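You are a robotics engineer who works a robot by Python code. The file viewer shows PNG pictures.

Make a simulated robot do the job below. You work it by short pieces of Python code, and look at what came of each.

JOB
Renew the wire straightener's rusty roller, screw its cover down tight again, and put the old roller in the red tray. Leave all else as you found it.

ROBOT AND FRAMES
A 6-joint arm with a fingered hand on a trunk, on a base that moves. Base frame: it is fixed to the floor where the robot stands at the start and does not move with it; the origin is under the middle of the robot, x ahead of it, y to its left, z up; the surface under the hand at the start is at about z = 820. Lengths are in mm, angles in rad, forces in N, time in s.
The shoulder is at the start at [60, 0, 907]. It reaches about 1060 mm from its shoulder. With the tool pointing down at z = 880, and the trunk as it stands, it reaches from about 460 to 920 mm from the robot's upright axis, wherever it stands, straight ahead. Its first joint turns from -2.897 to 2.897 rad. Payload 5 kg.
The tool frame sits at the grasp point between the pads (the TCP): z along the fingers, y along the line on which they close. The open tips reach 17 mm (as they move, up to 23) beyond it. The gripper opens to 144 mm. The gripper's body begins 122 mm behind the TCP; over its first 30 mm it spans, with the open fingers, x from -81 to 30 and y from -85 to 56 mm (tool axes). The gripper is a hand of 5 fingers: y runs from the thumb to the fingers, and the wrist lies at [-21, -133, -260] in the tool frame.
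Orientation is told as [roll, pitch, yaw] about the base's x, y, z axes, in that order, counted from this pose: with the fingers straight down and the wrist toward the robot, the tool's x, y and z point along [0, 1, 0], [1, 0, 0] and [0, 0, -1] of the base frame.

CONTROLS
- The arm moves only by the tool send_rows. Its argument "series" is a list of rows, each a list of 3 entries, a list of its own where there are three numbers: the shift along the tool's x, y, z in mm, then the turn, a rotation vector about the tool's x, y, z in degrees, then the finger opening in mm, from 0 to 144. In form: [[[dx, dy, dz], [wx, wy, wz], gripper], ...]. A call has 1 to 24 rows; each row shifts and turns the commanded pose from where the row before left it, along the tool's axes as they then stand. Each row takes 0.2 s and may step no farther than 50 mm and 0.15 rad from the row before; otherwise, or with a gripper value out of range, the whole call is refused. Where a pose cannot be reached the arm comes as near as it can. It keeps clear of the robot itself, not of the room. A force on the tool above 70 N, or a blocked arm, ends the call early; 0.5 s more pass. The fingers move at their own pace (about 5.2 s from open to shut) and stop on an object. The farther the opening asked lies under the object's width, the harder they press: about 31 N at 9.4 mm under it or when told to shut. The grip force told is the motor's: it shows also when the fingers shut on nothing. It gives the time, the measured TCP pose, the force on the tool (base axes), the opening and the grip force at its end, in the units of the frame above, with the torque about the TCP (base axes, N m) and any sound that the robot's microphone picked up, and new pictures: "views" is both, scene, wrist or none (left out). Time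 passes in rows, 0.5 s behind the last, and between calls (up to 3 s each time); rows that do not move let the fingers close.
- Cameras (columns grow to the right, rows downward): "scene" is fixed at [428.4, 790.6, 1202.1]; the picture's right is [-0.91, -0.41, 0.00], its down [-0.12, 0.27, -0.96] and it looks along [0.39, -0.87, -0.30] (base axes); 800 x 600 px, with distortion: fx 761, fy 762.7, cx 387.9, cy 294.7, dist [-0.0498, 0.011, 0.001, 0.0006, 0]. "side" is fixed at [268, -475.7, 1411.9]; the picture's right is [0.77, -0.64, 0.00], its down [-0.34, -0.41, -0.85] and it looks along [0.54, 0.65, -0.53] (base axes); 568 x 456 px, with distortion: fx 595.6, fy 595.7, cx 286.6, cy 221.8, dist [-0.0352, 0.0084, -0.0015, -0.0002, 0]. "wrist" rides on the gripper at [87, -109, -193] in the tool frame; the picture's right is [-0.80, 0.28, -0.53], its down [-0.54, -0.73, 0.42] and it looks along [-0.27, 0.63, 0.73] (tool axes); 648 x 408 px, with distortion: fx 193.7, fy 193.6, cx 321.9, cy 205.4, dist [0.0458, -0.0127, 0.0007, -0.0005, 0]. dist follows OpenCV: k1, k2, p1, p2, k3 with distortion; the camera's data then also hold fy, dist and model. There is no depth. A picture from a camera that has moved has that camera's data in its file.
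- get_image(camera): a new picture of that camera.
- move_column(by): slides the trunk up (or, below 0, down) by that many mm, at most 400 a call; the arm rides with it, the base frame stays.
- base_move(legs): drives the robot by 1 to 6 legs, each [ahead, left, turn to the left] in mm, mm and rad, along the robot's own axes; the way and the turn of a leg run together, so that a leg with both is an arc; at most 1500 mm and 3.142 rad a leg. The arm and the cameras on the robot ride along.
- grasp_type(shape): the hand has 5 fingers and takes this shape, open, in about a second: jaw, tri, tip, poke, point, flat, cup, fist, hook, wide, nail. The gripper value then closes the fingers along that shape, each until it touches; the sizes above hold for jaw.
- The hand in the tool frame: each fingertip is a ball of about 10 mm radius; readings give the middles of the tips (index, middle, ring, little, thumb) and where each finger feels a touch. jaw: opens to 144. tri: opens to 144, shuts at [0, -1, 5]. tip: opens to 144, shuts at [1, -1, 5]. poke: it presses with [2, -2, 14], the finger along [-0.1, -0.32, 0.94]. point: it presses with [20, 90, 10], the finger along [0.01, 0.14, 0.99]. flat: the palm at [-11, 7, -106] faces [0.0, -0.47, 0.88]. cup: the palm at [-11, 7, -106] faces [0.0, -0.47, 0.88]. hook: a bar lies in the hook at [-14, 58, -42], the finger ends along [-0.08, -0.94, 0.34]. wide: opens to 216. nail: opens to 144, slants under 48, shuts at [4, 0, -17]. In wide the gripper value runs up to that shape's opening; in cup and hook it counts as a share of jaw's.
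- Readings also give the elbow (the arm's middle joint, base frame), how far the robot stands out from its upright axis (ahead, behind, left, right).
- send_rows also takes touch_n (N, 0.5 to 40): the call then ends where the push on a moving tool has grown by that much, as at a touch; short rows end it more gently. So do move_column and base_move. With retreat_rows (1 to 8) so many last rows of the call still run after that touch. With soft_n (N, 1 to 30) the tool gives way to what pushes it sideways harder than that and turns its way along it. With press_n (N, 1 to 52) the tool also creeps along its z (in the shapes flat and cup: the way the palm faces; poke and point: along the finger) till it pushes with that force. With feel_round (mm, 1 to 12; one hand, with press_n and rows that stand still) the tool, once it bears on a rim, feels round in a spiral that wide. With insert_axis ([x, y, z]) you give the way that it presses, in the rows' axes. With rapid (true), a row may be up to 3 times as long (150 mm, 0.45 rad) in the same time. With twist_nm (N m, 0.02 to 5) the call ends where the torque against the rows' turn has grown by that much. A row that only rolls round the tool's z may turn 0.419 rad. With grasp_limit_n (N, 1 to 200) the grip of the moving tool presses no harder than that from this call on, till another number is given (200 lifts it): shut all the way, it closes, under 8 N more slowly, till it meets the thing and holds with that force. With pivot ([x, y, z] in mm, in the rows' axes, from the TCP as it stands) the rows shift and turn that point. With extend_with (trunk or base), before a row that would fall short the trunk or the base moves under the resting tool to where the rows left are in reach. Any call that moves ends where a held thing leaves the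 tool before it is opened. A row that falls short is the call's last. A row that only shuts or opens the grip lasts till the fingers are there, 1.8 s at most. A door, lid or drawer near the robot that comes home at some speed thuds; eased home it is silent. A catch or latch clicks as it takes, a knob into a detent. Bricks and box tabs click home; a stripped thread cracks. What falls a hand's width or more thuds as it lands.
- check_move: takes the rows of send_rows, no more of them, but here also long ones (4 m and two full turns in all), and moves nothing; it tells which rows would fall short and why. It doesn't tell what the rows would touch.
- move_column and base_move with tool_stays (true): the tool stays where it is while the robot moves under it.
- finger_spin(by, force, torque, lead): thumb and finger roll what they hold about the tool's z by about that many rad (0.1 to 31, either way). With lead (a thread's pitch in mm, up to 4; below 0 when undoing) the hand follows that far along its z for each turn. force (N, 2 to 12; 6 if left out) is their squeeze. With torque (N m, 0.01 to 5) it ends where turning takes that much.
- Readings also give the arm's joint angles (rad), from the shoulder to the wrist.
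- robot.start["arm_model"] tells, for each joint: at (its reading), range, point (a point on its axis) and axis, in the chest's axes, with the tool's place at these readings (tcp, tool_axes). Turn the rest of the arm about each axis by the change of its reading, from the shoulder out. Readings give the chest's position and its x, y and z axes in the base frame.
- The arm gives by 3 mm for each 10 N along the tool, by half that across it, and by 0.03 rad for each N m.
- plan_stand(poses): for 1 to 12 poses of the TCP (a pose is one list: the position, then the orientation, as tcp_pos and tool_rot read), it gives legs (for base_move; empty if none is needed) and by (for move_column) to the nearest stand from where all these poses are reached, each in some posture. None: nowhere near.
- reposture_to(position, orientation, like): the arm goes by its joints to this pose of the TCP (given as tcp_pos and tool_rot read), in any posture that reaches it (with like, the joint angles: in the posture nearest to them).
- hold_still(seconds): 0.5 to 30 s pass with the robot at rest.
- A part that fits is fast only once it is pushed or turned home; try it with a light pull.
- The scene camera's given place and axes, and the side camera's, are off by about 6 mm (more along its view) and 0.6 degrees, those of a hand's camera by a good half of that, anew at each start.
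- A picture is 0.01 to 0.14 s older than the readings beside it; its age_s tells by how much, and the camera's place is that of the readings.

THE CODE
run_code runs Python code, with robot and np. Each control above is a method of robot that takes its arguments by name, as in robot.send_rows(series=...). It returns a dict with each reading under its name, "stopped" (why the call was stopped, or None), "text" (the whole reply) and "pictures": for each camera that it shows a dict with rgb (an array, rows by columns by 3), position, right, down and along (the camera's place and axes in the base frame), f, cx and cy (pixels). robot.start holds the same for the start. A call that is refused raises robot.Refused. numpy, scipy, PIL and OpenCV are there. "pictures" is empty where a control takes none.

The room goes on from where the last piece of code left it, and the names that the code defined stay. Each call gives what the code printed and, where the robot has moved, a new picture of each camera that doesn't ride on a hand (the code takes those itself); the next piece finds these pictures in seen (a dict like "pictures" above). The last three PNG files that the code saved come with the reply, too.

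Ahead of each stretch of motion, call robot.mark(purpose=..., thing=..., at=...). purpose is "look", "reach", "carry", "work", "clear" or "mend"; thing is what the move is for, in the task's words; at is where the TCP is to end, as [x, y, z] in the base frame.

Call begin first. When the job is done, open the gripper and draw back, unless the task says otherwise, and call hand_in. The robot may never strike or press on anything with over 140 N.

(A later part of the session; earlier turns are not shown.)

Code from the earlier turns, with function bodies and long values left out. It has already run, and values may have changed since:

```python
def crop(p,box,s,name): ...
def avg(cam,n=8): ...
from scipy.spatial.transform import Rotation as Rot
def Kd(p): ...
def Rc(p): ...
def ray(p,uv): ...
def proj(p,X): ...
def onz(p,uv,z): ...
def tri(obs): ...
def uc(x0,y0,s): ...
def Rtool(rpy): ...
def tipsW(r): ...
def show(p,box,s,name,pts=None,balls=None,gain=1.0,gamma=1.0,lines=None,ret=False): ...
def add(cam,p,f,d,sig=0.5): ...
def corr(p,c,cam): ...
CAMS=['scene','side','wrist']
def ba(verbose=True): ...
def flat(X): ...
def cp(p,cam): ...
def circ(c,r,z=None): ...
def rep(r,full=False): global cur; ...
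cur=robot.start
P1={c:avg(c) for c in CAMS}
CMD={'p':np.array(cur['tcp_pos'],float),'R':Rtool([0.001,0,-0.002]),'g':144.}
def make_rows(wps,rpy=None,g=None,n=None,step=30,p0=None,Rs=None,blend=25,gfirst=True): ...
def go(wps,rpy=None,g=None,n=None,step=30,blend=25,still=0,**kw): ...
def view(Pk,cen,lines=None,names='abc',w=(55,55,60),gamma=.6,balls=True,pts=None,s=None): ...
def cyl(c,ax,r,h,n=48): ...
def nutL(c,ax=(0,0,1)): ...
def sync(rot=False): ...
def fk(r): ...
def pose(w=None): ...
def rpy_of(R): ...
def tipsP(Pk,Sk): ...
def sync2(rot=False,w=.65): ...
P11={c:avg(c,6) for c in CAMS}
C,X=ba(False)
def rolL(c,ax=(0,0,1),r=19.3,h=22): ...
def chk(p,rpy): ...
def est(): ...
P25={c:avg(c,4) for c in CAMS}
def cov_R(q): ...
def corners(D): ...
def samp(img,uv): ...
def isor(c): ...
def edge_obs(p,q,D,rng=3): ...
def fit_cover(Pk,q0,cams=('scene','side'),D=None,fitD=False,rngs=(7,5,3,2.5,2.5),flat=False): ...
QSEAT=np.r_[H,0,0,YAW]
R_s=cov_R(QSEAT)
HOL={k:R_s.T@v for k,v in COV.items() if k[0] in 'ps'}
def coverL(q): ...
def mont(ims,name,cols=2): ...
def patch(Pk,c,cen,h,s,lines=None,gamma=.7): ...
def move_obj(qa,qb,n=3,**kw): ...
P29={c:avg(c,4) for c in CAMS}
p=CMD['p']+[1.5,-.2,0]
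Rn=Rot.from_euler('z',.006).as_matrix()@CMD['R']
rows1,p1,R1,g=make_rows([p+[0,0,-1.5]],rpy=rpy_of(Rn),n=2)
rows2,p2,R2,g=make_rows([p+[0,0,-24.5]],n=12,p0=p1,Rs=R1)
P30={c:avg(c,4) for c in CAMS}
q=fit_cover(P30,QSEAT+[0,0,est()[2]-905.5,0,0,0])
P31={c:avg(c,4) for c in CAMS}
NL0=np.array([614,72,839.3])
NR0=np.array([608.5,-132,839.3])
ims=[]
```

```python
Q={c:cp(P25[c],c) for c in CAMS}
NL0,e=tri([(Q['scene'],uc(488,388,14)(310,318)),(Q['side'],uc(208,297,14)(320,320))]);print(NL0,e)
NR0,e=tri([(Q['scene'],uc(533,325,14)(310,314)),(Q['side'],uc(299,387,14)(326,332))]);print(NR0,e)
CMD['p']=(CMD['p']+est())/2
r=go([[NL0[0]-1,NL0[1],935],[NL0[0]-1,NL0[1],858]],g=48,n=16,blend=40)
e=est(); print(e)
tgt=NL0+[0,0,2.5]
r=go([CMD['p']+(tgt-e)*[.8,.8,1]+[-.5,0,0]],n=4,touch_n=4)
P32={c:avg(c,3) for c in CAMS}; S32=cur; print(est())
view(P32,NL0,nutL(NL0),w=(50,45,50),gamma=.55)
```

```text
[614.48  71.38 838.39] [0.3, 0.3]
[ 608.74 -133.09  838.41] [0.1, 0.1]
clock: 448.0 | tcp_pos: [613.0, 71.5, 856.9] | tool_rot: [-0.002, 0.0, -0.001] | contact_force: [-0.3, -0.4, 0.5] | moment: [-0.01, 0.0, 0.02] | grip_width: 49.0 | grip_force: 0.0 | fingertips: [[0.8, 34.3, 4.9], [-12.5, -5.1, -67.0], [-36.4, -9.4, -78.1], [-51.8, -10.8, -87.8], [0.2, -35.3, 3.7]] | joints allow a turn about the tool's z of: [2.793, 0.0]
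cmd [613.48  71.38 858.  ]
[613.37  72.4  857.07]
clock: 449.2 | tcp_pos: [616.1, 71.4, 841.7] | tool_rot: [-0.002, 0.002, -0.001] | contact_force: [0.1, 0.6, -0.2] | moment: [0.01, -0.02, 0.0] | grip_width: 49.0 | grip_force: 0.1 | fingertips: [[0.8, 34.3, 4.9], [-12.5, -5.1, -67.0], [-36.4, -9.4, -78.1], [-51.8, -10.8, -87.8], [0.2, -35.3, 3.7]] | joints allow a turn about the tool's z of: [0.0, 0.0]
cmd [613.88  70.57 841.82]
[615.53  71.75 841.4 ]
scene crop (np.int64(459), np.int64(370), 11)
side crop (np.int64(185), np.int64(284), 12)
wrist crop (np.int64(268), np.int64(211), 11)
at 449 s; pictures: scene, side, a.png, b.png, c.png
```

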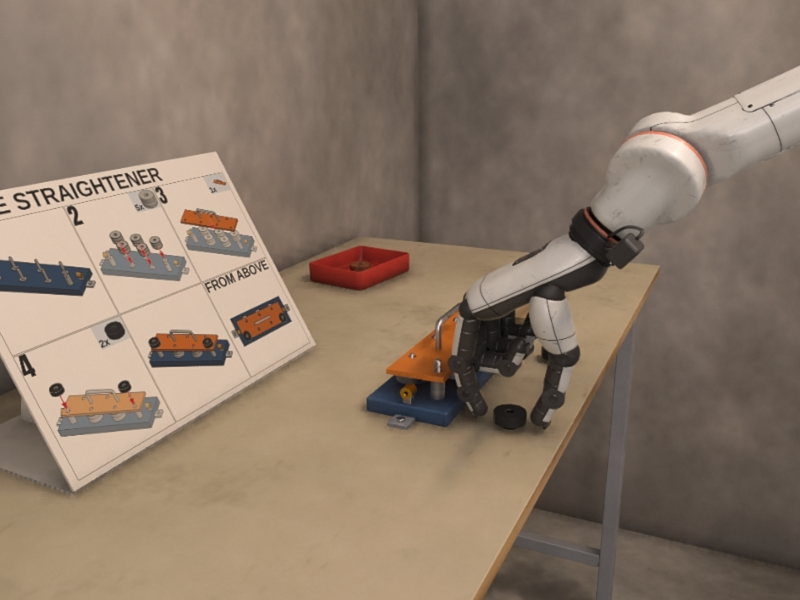

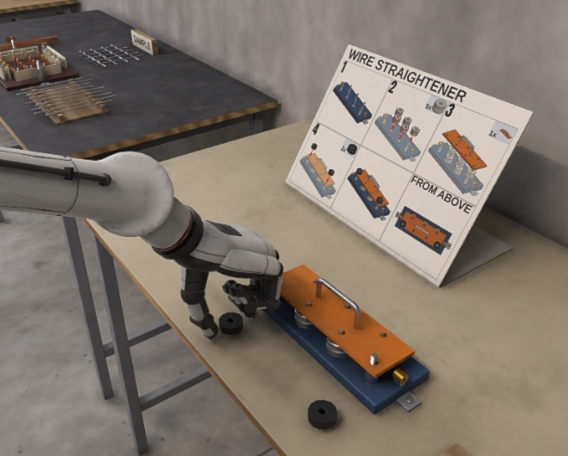

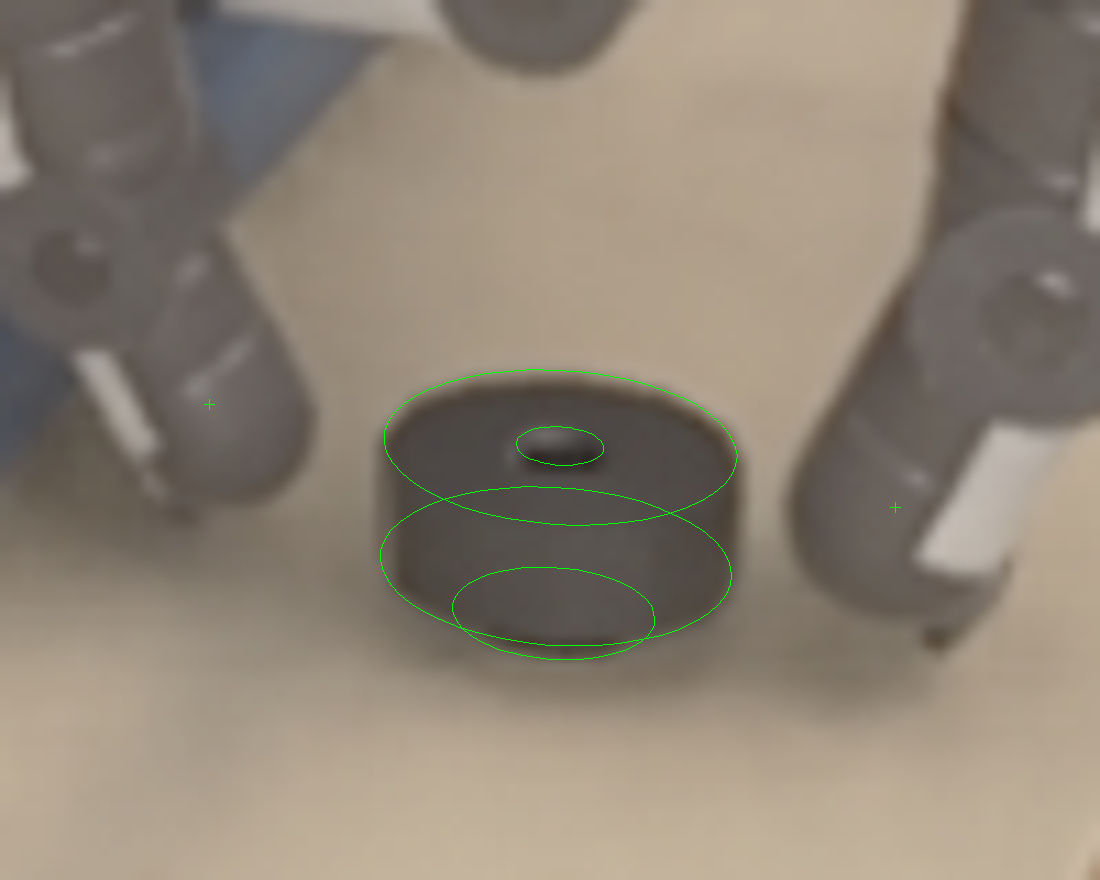

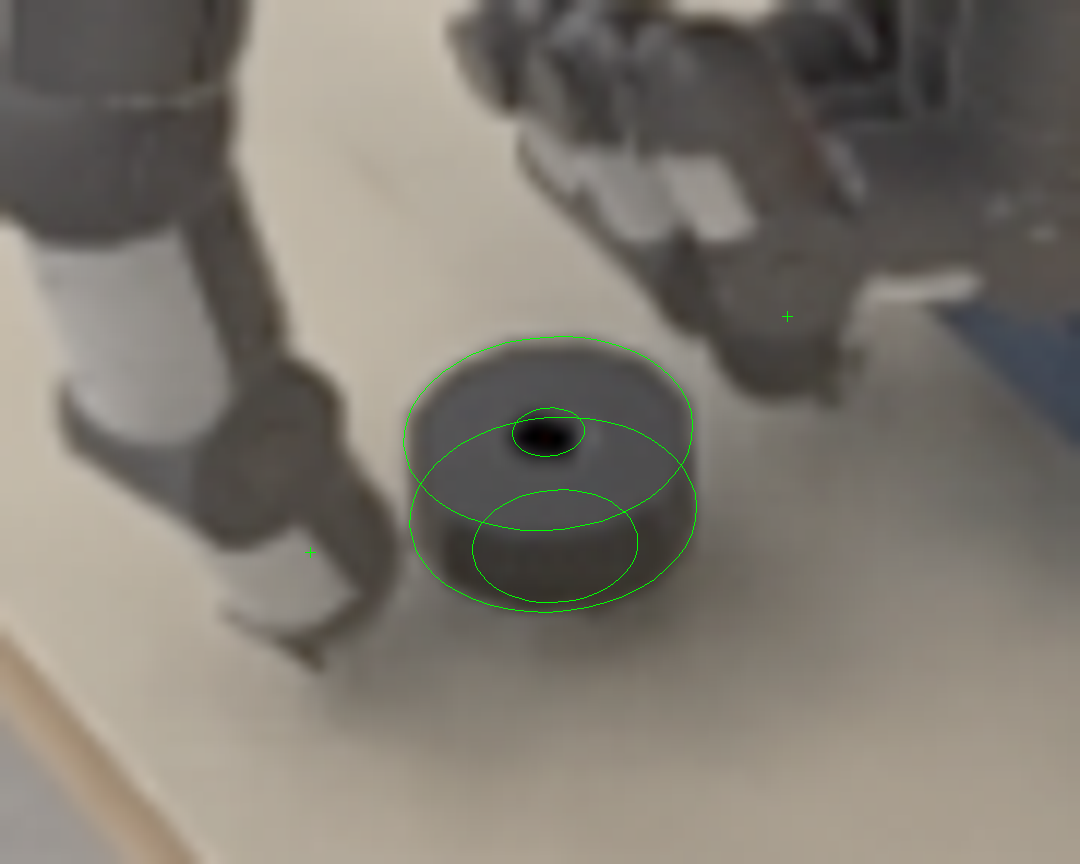

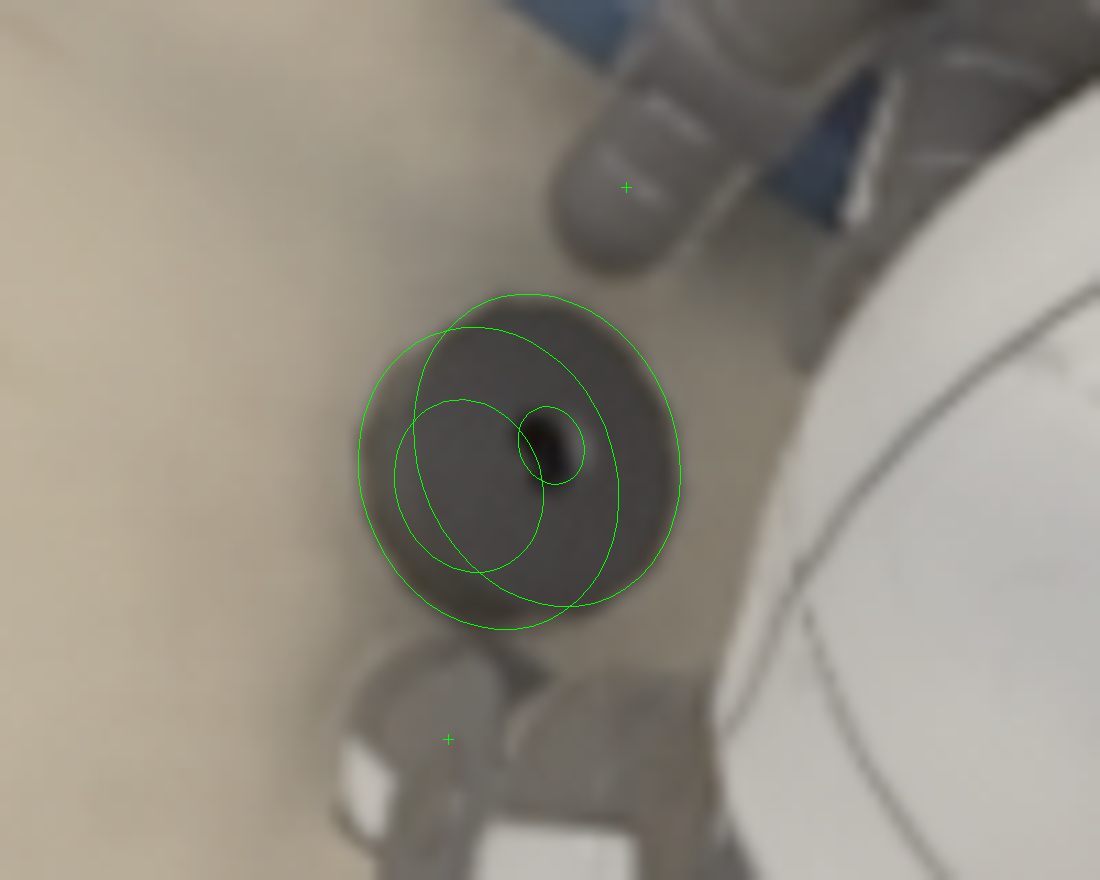

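```python
r=go([CMD['p']+[0,0,-1]],g=0,n=1,still=6,grasp_limit_n=8)
e=est(); print(e)
robot.mark(purpose='carry',thing='left cover nut',at=[700,66.4,895])
STL=np.r_[X['nL'][:2],882.5]; STR=np.r_[X['nR'][:2],882.5]
if cur['grip_force']>4 and 22<cur['grip_width']<38:
    CMD['p']=(CMD['p']+e)/2
    r=go([[CMD['p'][0],CMD['p'][1],925],[STL[0]-1,STL[1],925],[STL[0]-1,STL[1],908]],n=11,blend=40)
    P33={c:avg(c,6) for c in CAMS}; S33=cur; print(est())
    h=est()+[0,0,-2.5]
    view(P33,h-[0,0,15],nutL(h)+[circ(STL,4),circ(STL,4,868.6)],w=(36,30,40),gamma=.5)
```

```text
clock: 451.1 | tcp_pos: [615.8, 71.4, 841.4] | tool_rot: [-0.002, 0.0, -0.001] | contact_force: [0.6, 0.2, 0.8] | mean force: [-0.11, 0.09, 0.08] | moment: [0.01, -0.02, 0.01] | grip_width: 28.3 | grip_force: 7.9 | fingertips: [[-0.3, 24.1, 6.5], [-12.0, -4.5, -77.5], [-35.1, -8.4, -87.4], [-51.8, -10.5, -95.6], [0.2, -26.4, 3.6]] | touch: [[1.1, 16.7, 5.6], -, -, -, [-0.1, -18.4, 3.4]] | joints allow a turn about the tool's z of: [0.0, 0.0]
cmd [613.88  70.57 840.82]
[615.09  71.68 841.06]
clock: 453.8 | tcp_pos: [701.3, 65.3, 907.3] | tool_rot: [-0.002, 0.0, 0.001] | contact_force: [0.4, -0.3, 0.4] | moment: [-0.01, 0.02, 0.01] | grip_width: 29.6 | grip_force: 8.3 | fingertips: [[-0.3, 24.1, 6.5], [-10.7, -2.9, -83.2], [-36.4, -6.1, -93.2], [-52.8, -7.6, -100.4], [0.2, -26.4, 3.6]] | touch: [[0.0, 16.3, 6.4], -, -, -, [-1.4, -18.0, 4.0]] | joints allow a turn about the tool's z of: [1.92, -1.92]
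cmd [699.15  66.45 908.  ]
[700.07  66.48 908.  ]
scene crop (np.int64(402), np.int64(325), 15)
side crop (np.int64(249), np.int64(246), 18)
wrist crop (np.int64(272), np.int64(221), 13)
at 454 s; pictures: scene, side, a.png, b.png, c.png
```

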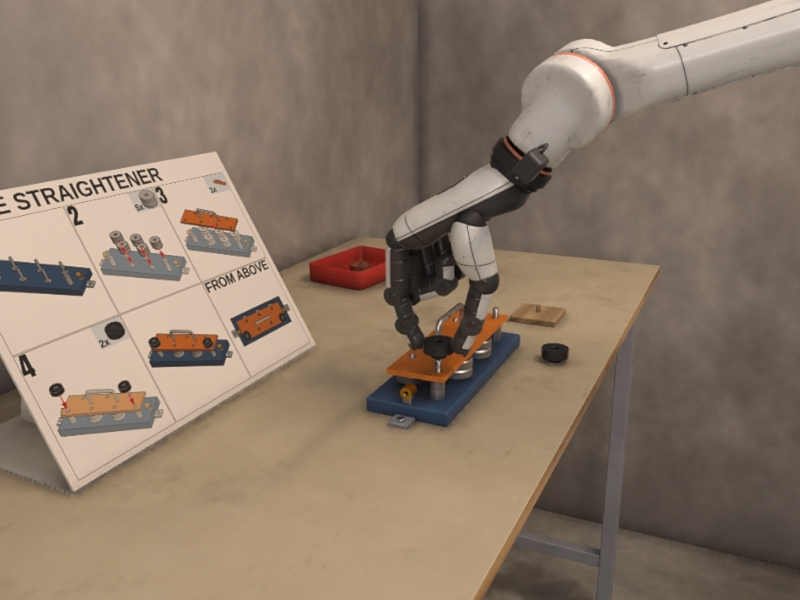

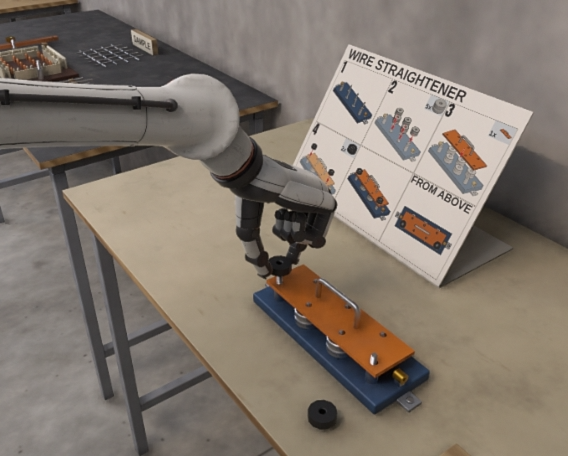

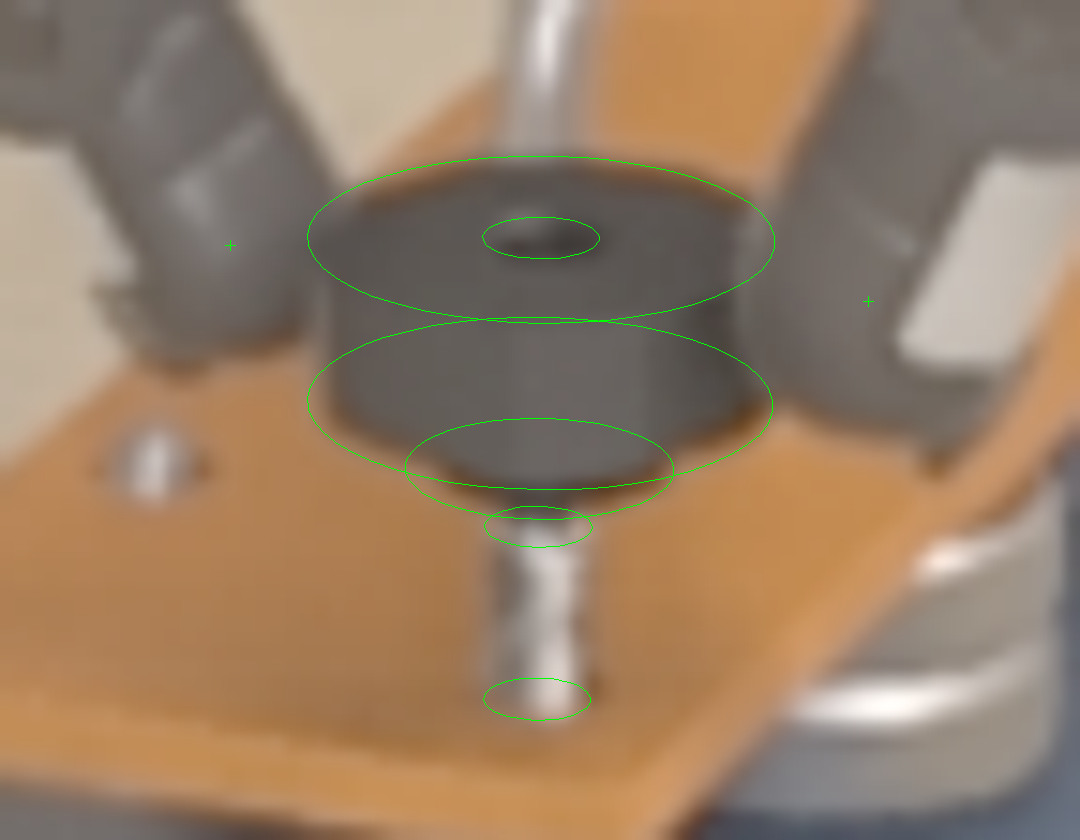

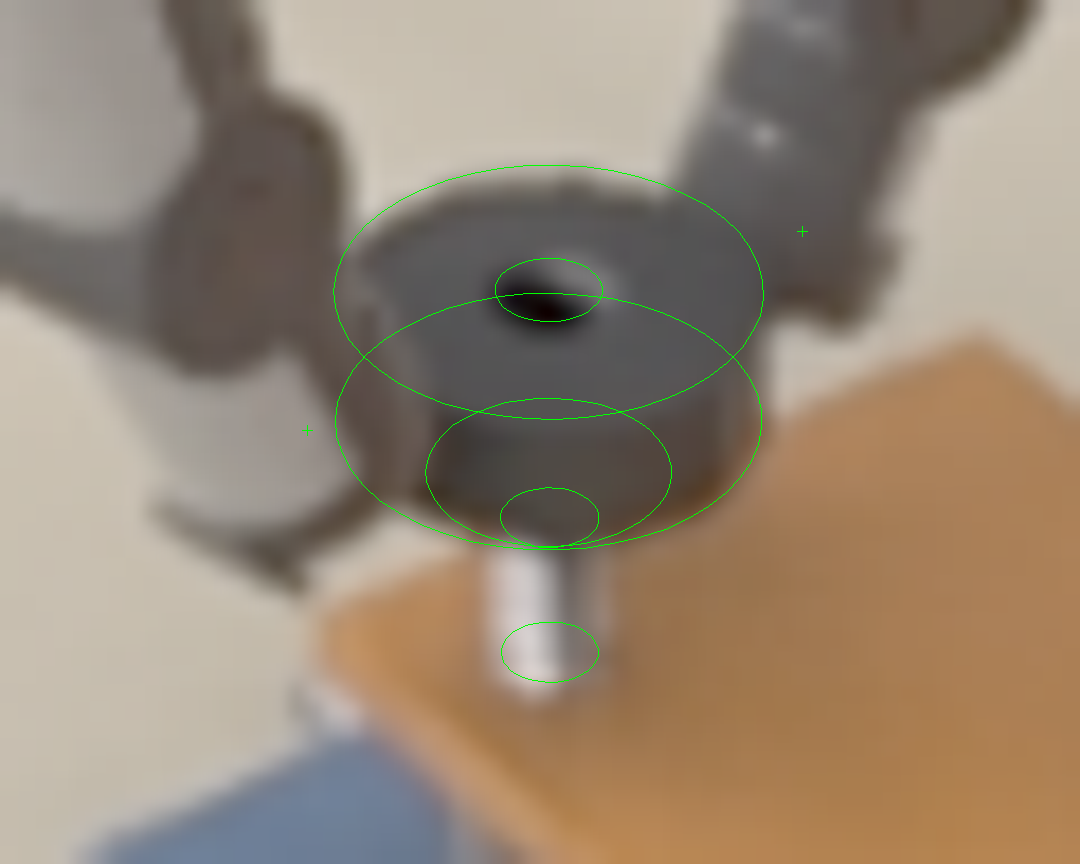

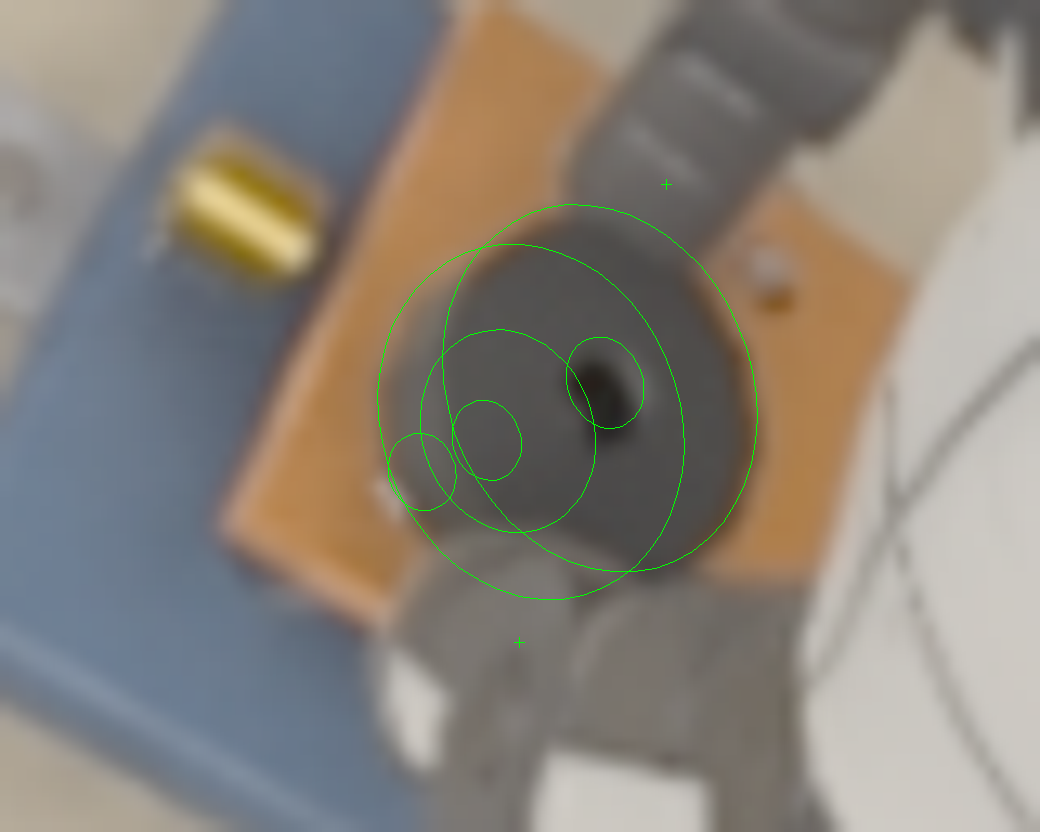

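```python
Q={c:cp(P33[c],c) for c in CAMS}
h,e=tri([(Q['scene'],uc(402,325,15)(545,240)),(Q['side'],uc(249,246,18)(555,295))]);print(h,e)
p=CMD['p']+[STL[0]-h[0]-.3,STL[1]-h[1],0]
r=go([p+[0,0,-2],p+[0,0,-18]],n=9,blend=2,touch_n=3)
P34={c:avg(c,6) for c in CAMS}; S34=cur; print(est())
h=np.r_[STL[:2],est()[2]-2.5]
view(P34,h-[0,0,10],nutL(h)+[circ(STL,4,868.6)],w=(36,30,40),gamma=.5)
```

```text
[700.1   65.84 905.22] [0.1, 0.1]
STOPPED stopped in row 9: the force on the tool changed by as much as was asked; the commanded pose now lies on the row's line, as far along as the tool got
clock: 456.0 | tcp_pos: [699.6, 66.7, 893.8] | tool_rot: [-0.002, -0.002, -0.001] | contact_force: [0.4, -0.2, 1.2] | moment: [0.01, -0.02, 0.02] | grip_width: 29.8 | grip_force: 8.0 | fingertips: [[-0.3, 24.1, 6.5], [-10.7, -2.9, -83.2], [-36.4, -6.1, -93.2], [-52.8, -7.6, -100.4], [0.2, -26.4, 3.6]] | touch: [[-0.6, 17.1, 6.0], -, -, -, [-0.6, -17.5, 3.6]] | joints allow a turn about the tool's z of: [2.094, -1.92] | stopped in row 9: the force on the tool changed by as much as was asked; the commanded pose now lies on the row's line, as far along as the tool got
cmd [699.6  66.7 893.8]
[699.64  66.82 894.02]
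scene crop (np.int64(401), np.int64(332), 15)
side crop (np.int64(249), np.int64(251), 18)
wrist crop (np.int64(273), np.int64(220), 13)
at 456 s; pictures: scene, side, a.png, b.png, c.png
```

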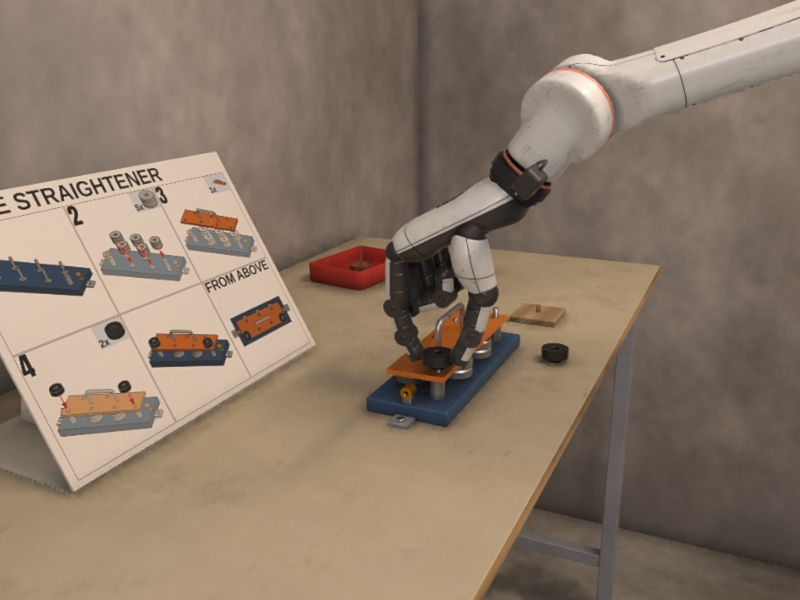

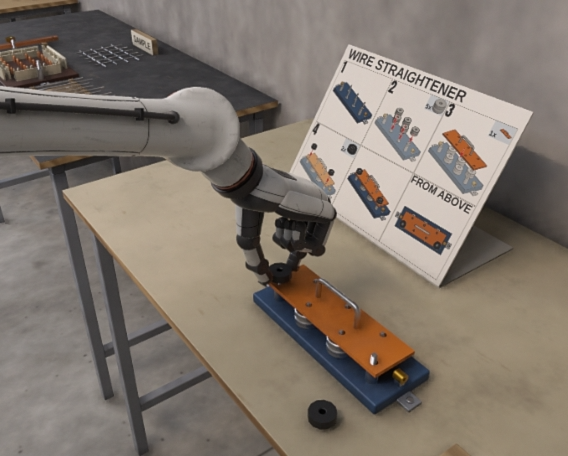

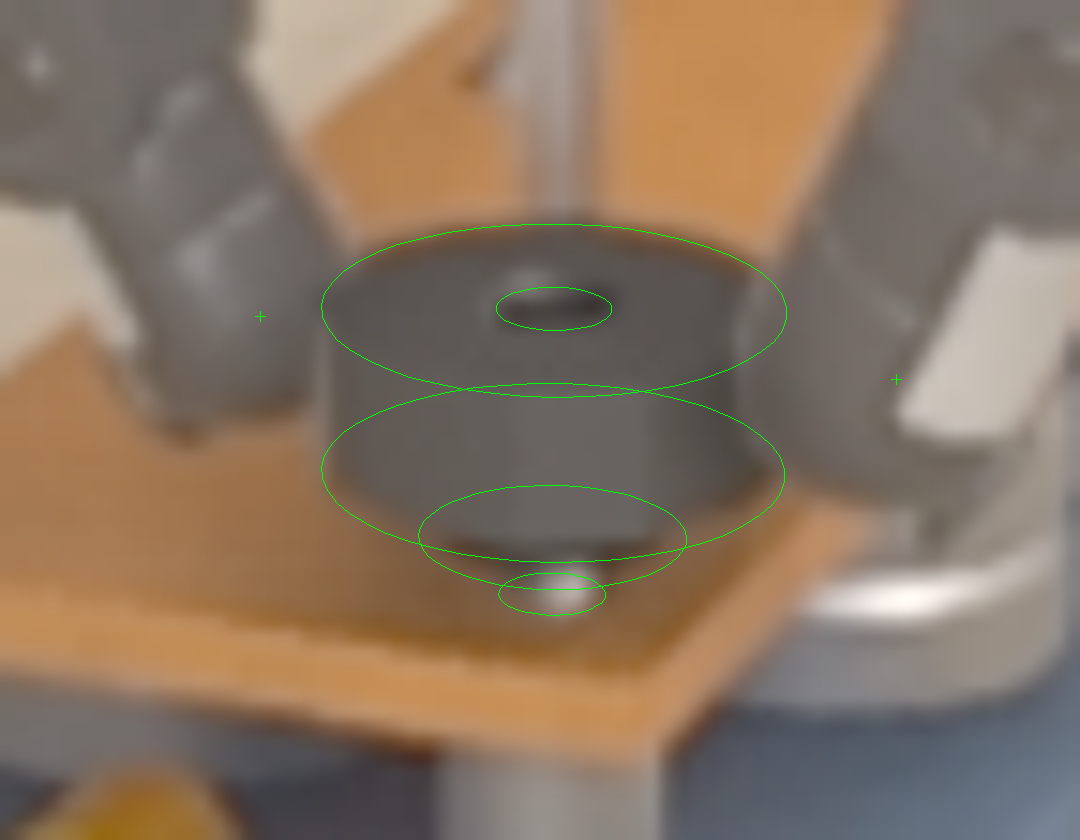

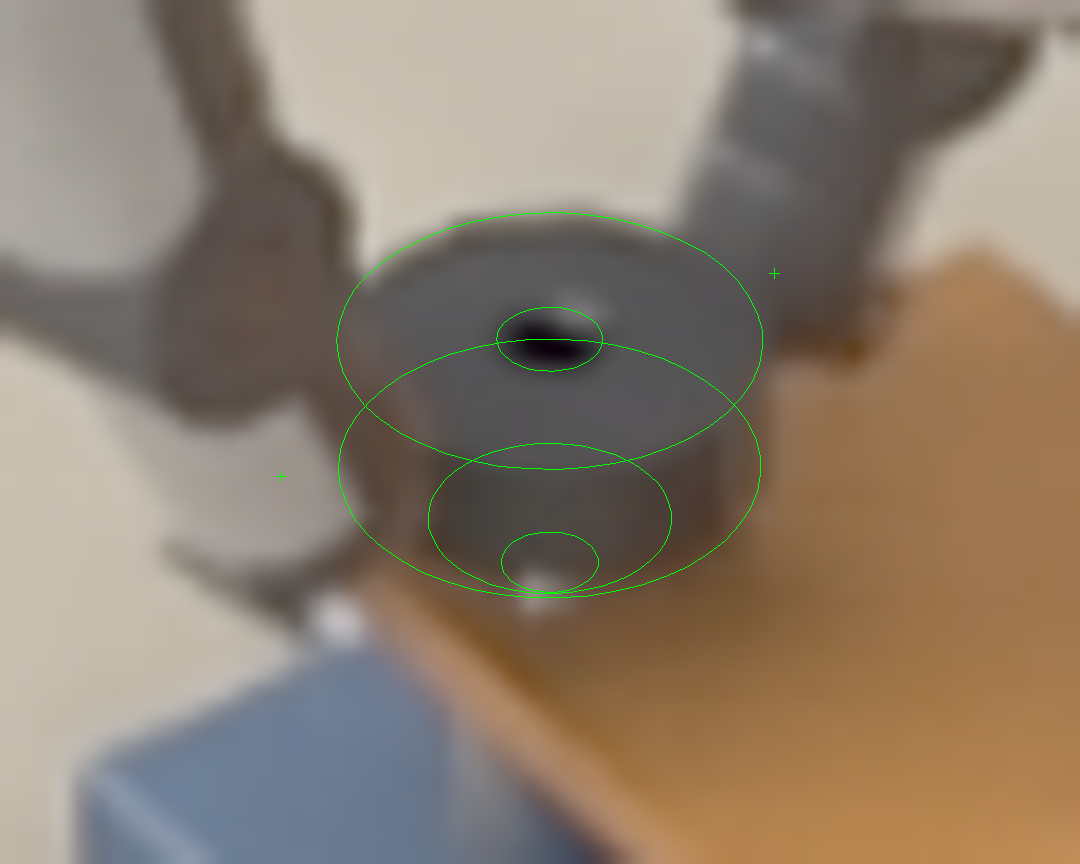

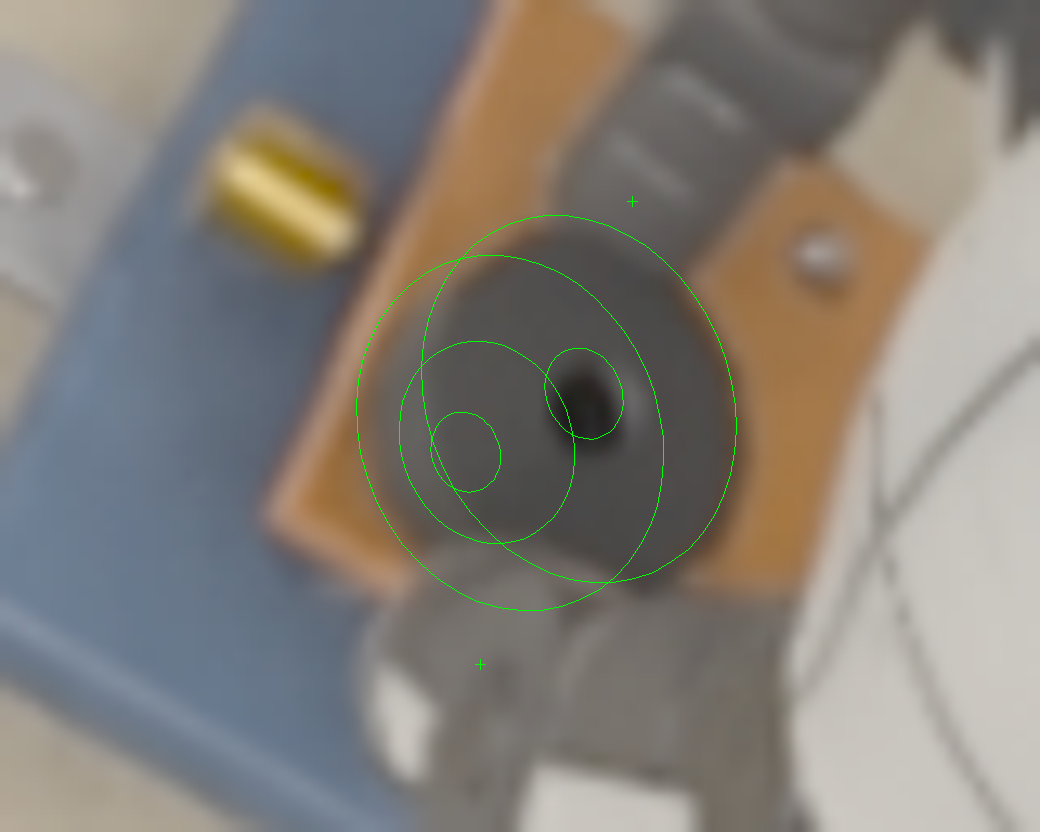

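```python
robot.mark(purpose='work',thing='left cover nut',at=[700,66.4,889])
r=rep(robot.finger_spin(by=4*np.pi,force=6,lead=1.25))
P35={c:avg(c,4) for c in CAMS}; S35=cur; print(est())
view(P35,X['nL']-[0,0,5],nutL(X['nL']),w=(36,30,40),gamma=.5)
```

```text
clock: 492.1 | tcp_pos: [699.2, 66.2, 890.7] | tool_rot: [-0.002, 0.0, -0.001] | contact_force: [-0.2, 0.0, 0.3] | moment: [0.01, 0.01, 0.04] | grip_width: 38.5 | grip_force: 0.0 | fingertips: [[6.5, 27.5, 5.8], [-12.6, -5.2, -73.0], [-34.4, -9.1, -84.8], [-52.1, -9.8, -92.6], [-6.3, -30.3, 3.7]] | fingers rolled: 12.584 | strokes: 18
[698.54  66.48 891.09]
scene crop (np.int64(401), np.int64(332), 15)
side crop (np.int64(249), np.int64(250), 18)
wrist crop (np.int64(275), np.int64(218), 13)
at 492 s; pictures: scene, side, a.png, b.png, c.png
```

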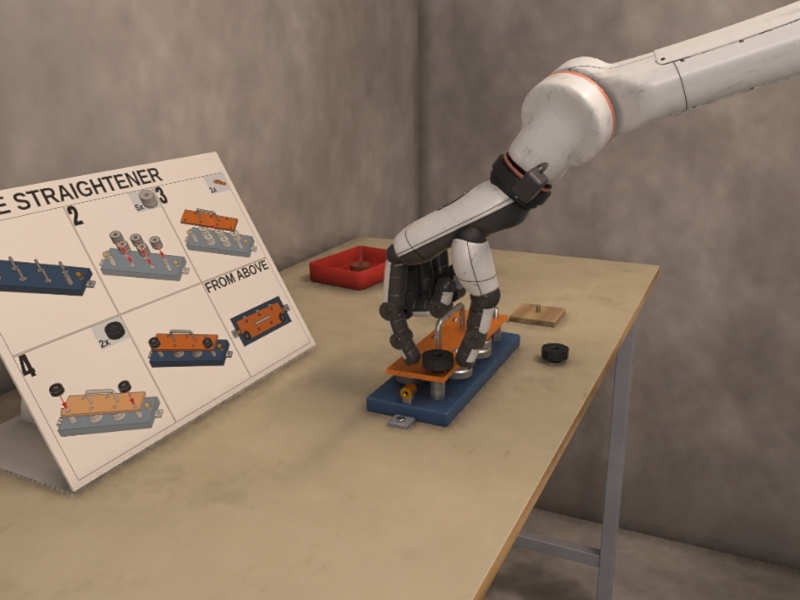

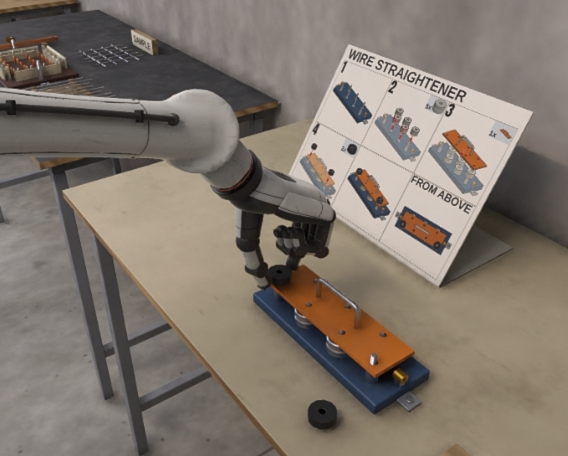

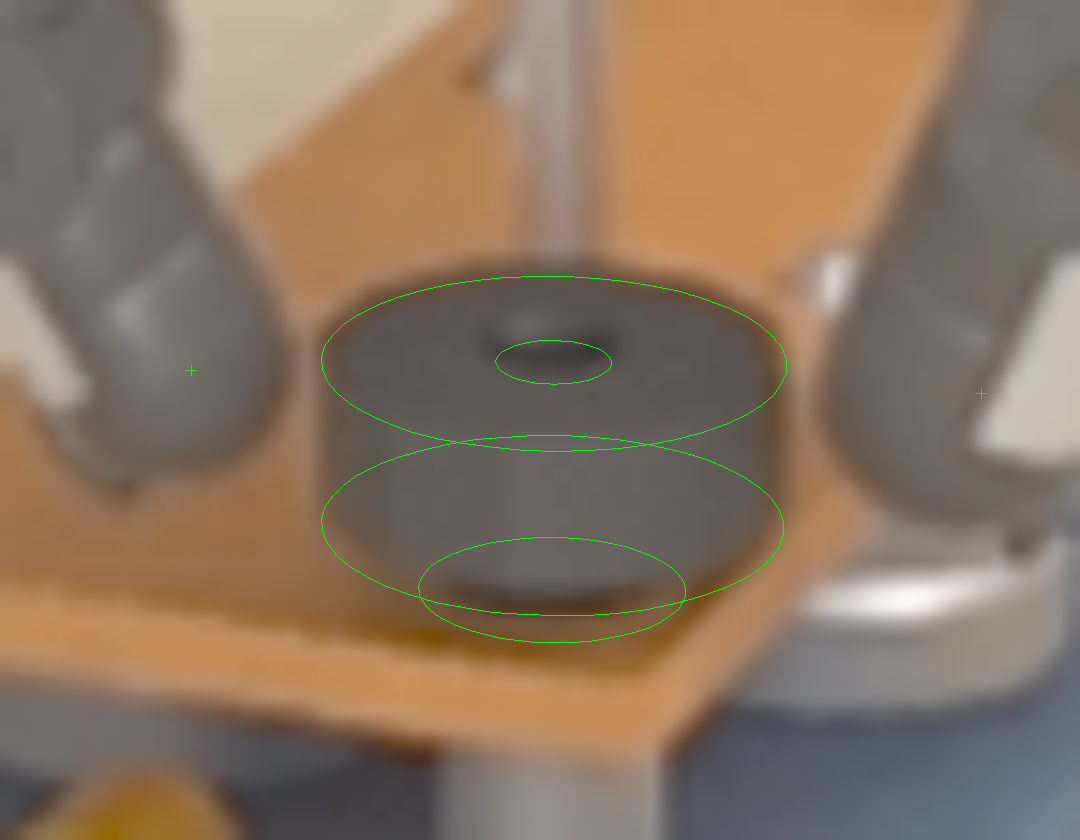

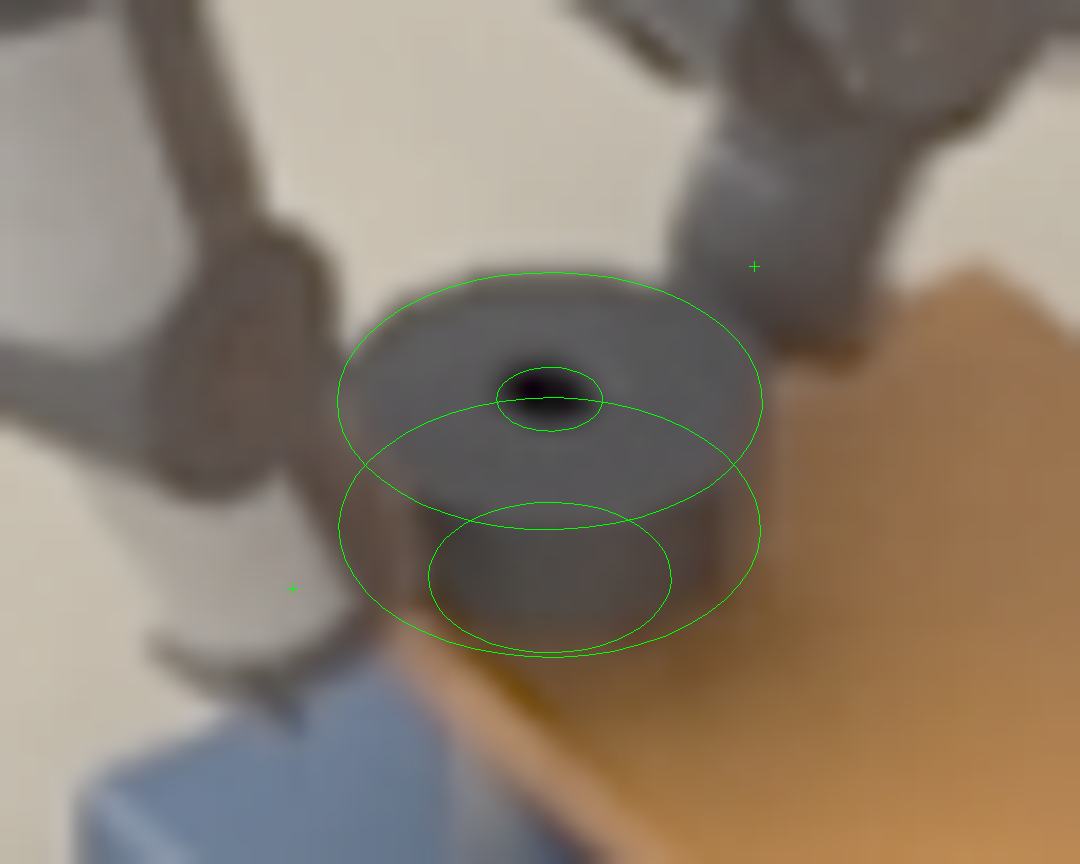

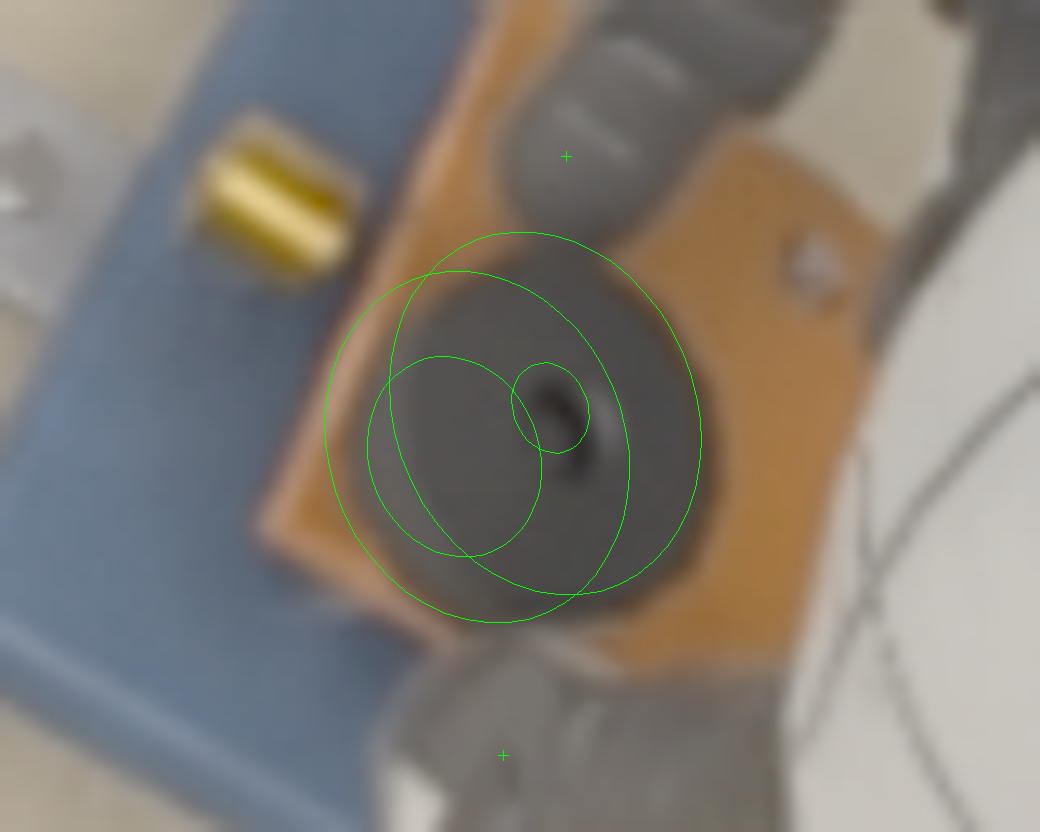

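```python
r=rep(robot.finger_spin(by=4*np.pi,force=8,lead=1.25))
P36={c:avg(c,4) for c in CAMS}; S36=cur; print(est())
view(P36,X['nL']-[0,0,5],nutL(X['nL']),w=(36,30,40),gamma=.5)
mont([patch(Pk,c,X['nL']-[0,0,8],22,14,nutL(X['nL']),gamma=.5) for Pk in (P1,P36) for c in ('scene','side')],'b.png')
```

```text
clock: 544.8 | tcp_pos: [701.6, 71.6, 891.5] | tool_rot: [0.019, 0.006, -0.479] | contact_force: [-0.1, 0.9, 0.6] | mean force: [-0.17, 0.17, 0.2] | moment: [-0.01, 0.03, -0.02] | grip_width: 44.3 | grip_force: 0.0 | fingertips: [[0.9, 32.1, 6.3], [-12.2, -5.7, -68.2], [-34.6, -9.1, -79.9], [-51.5, -10.9, -88.3], [0.4, -33.2, 4.5]] | fingers rolled: 8.465 | strokes: 14 | stopped: it turns too hard, or the strokes slip, at about 0.48 N m
[702.1   72.78 891.33]
scene crop (np.int64(401), np.int64(332), 15)
side crop (np.int64(249), np.int64(250), 18)
wrist crop (np.int64(280), np.int64(222), 13)
scene (415, 340, 14)
side (257, 254, 14)
scene (415, 340, 14)
side (257, 254, 14)
at 545 s; pictures: scene, side, a.png, c.png, b.png
```

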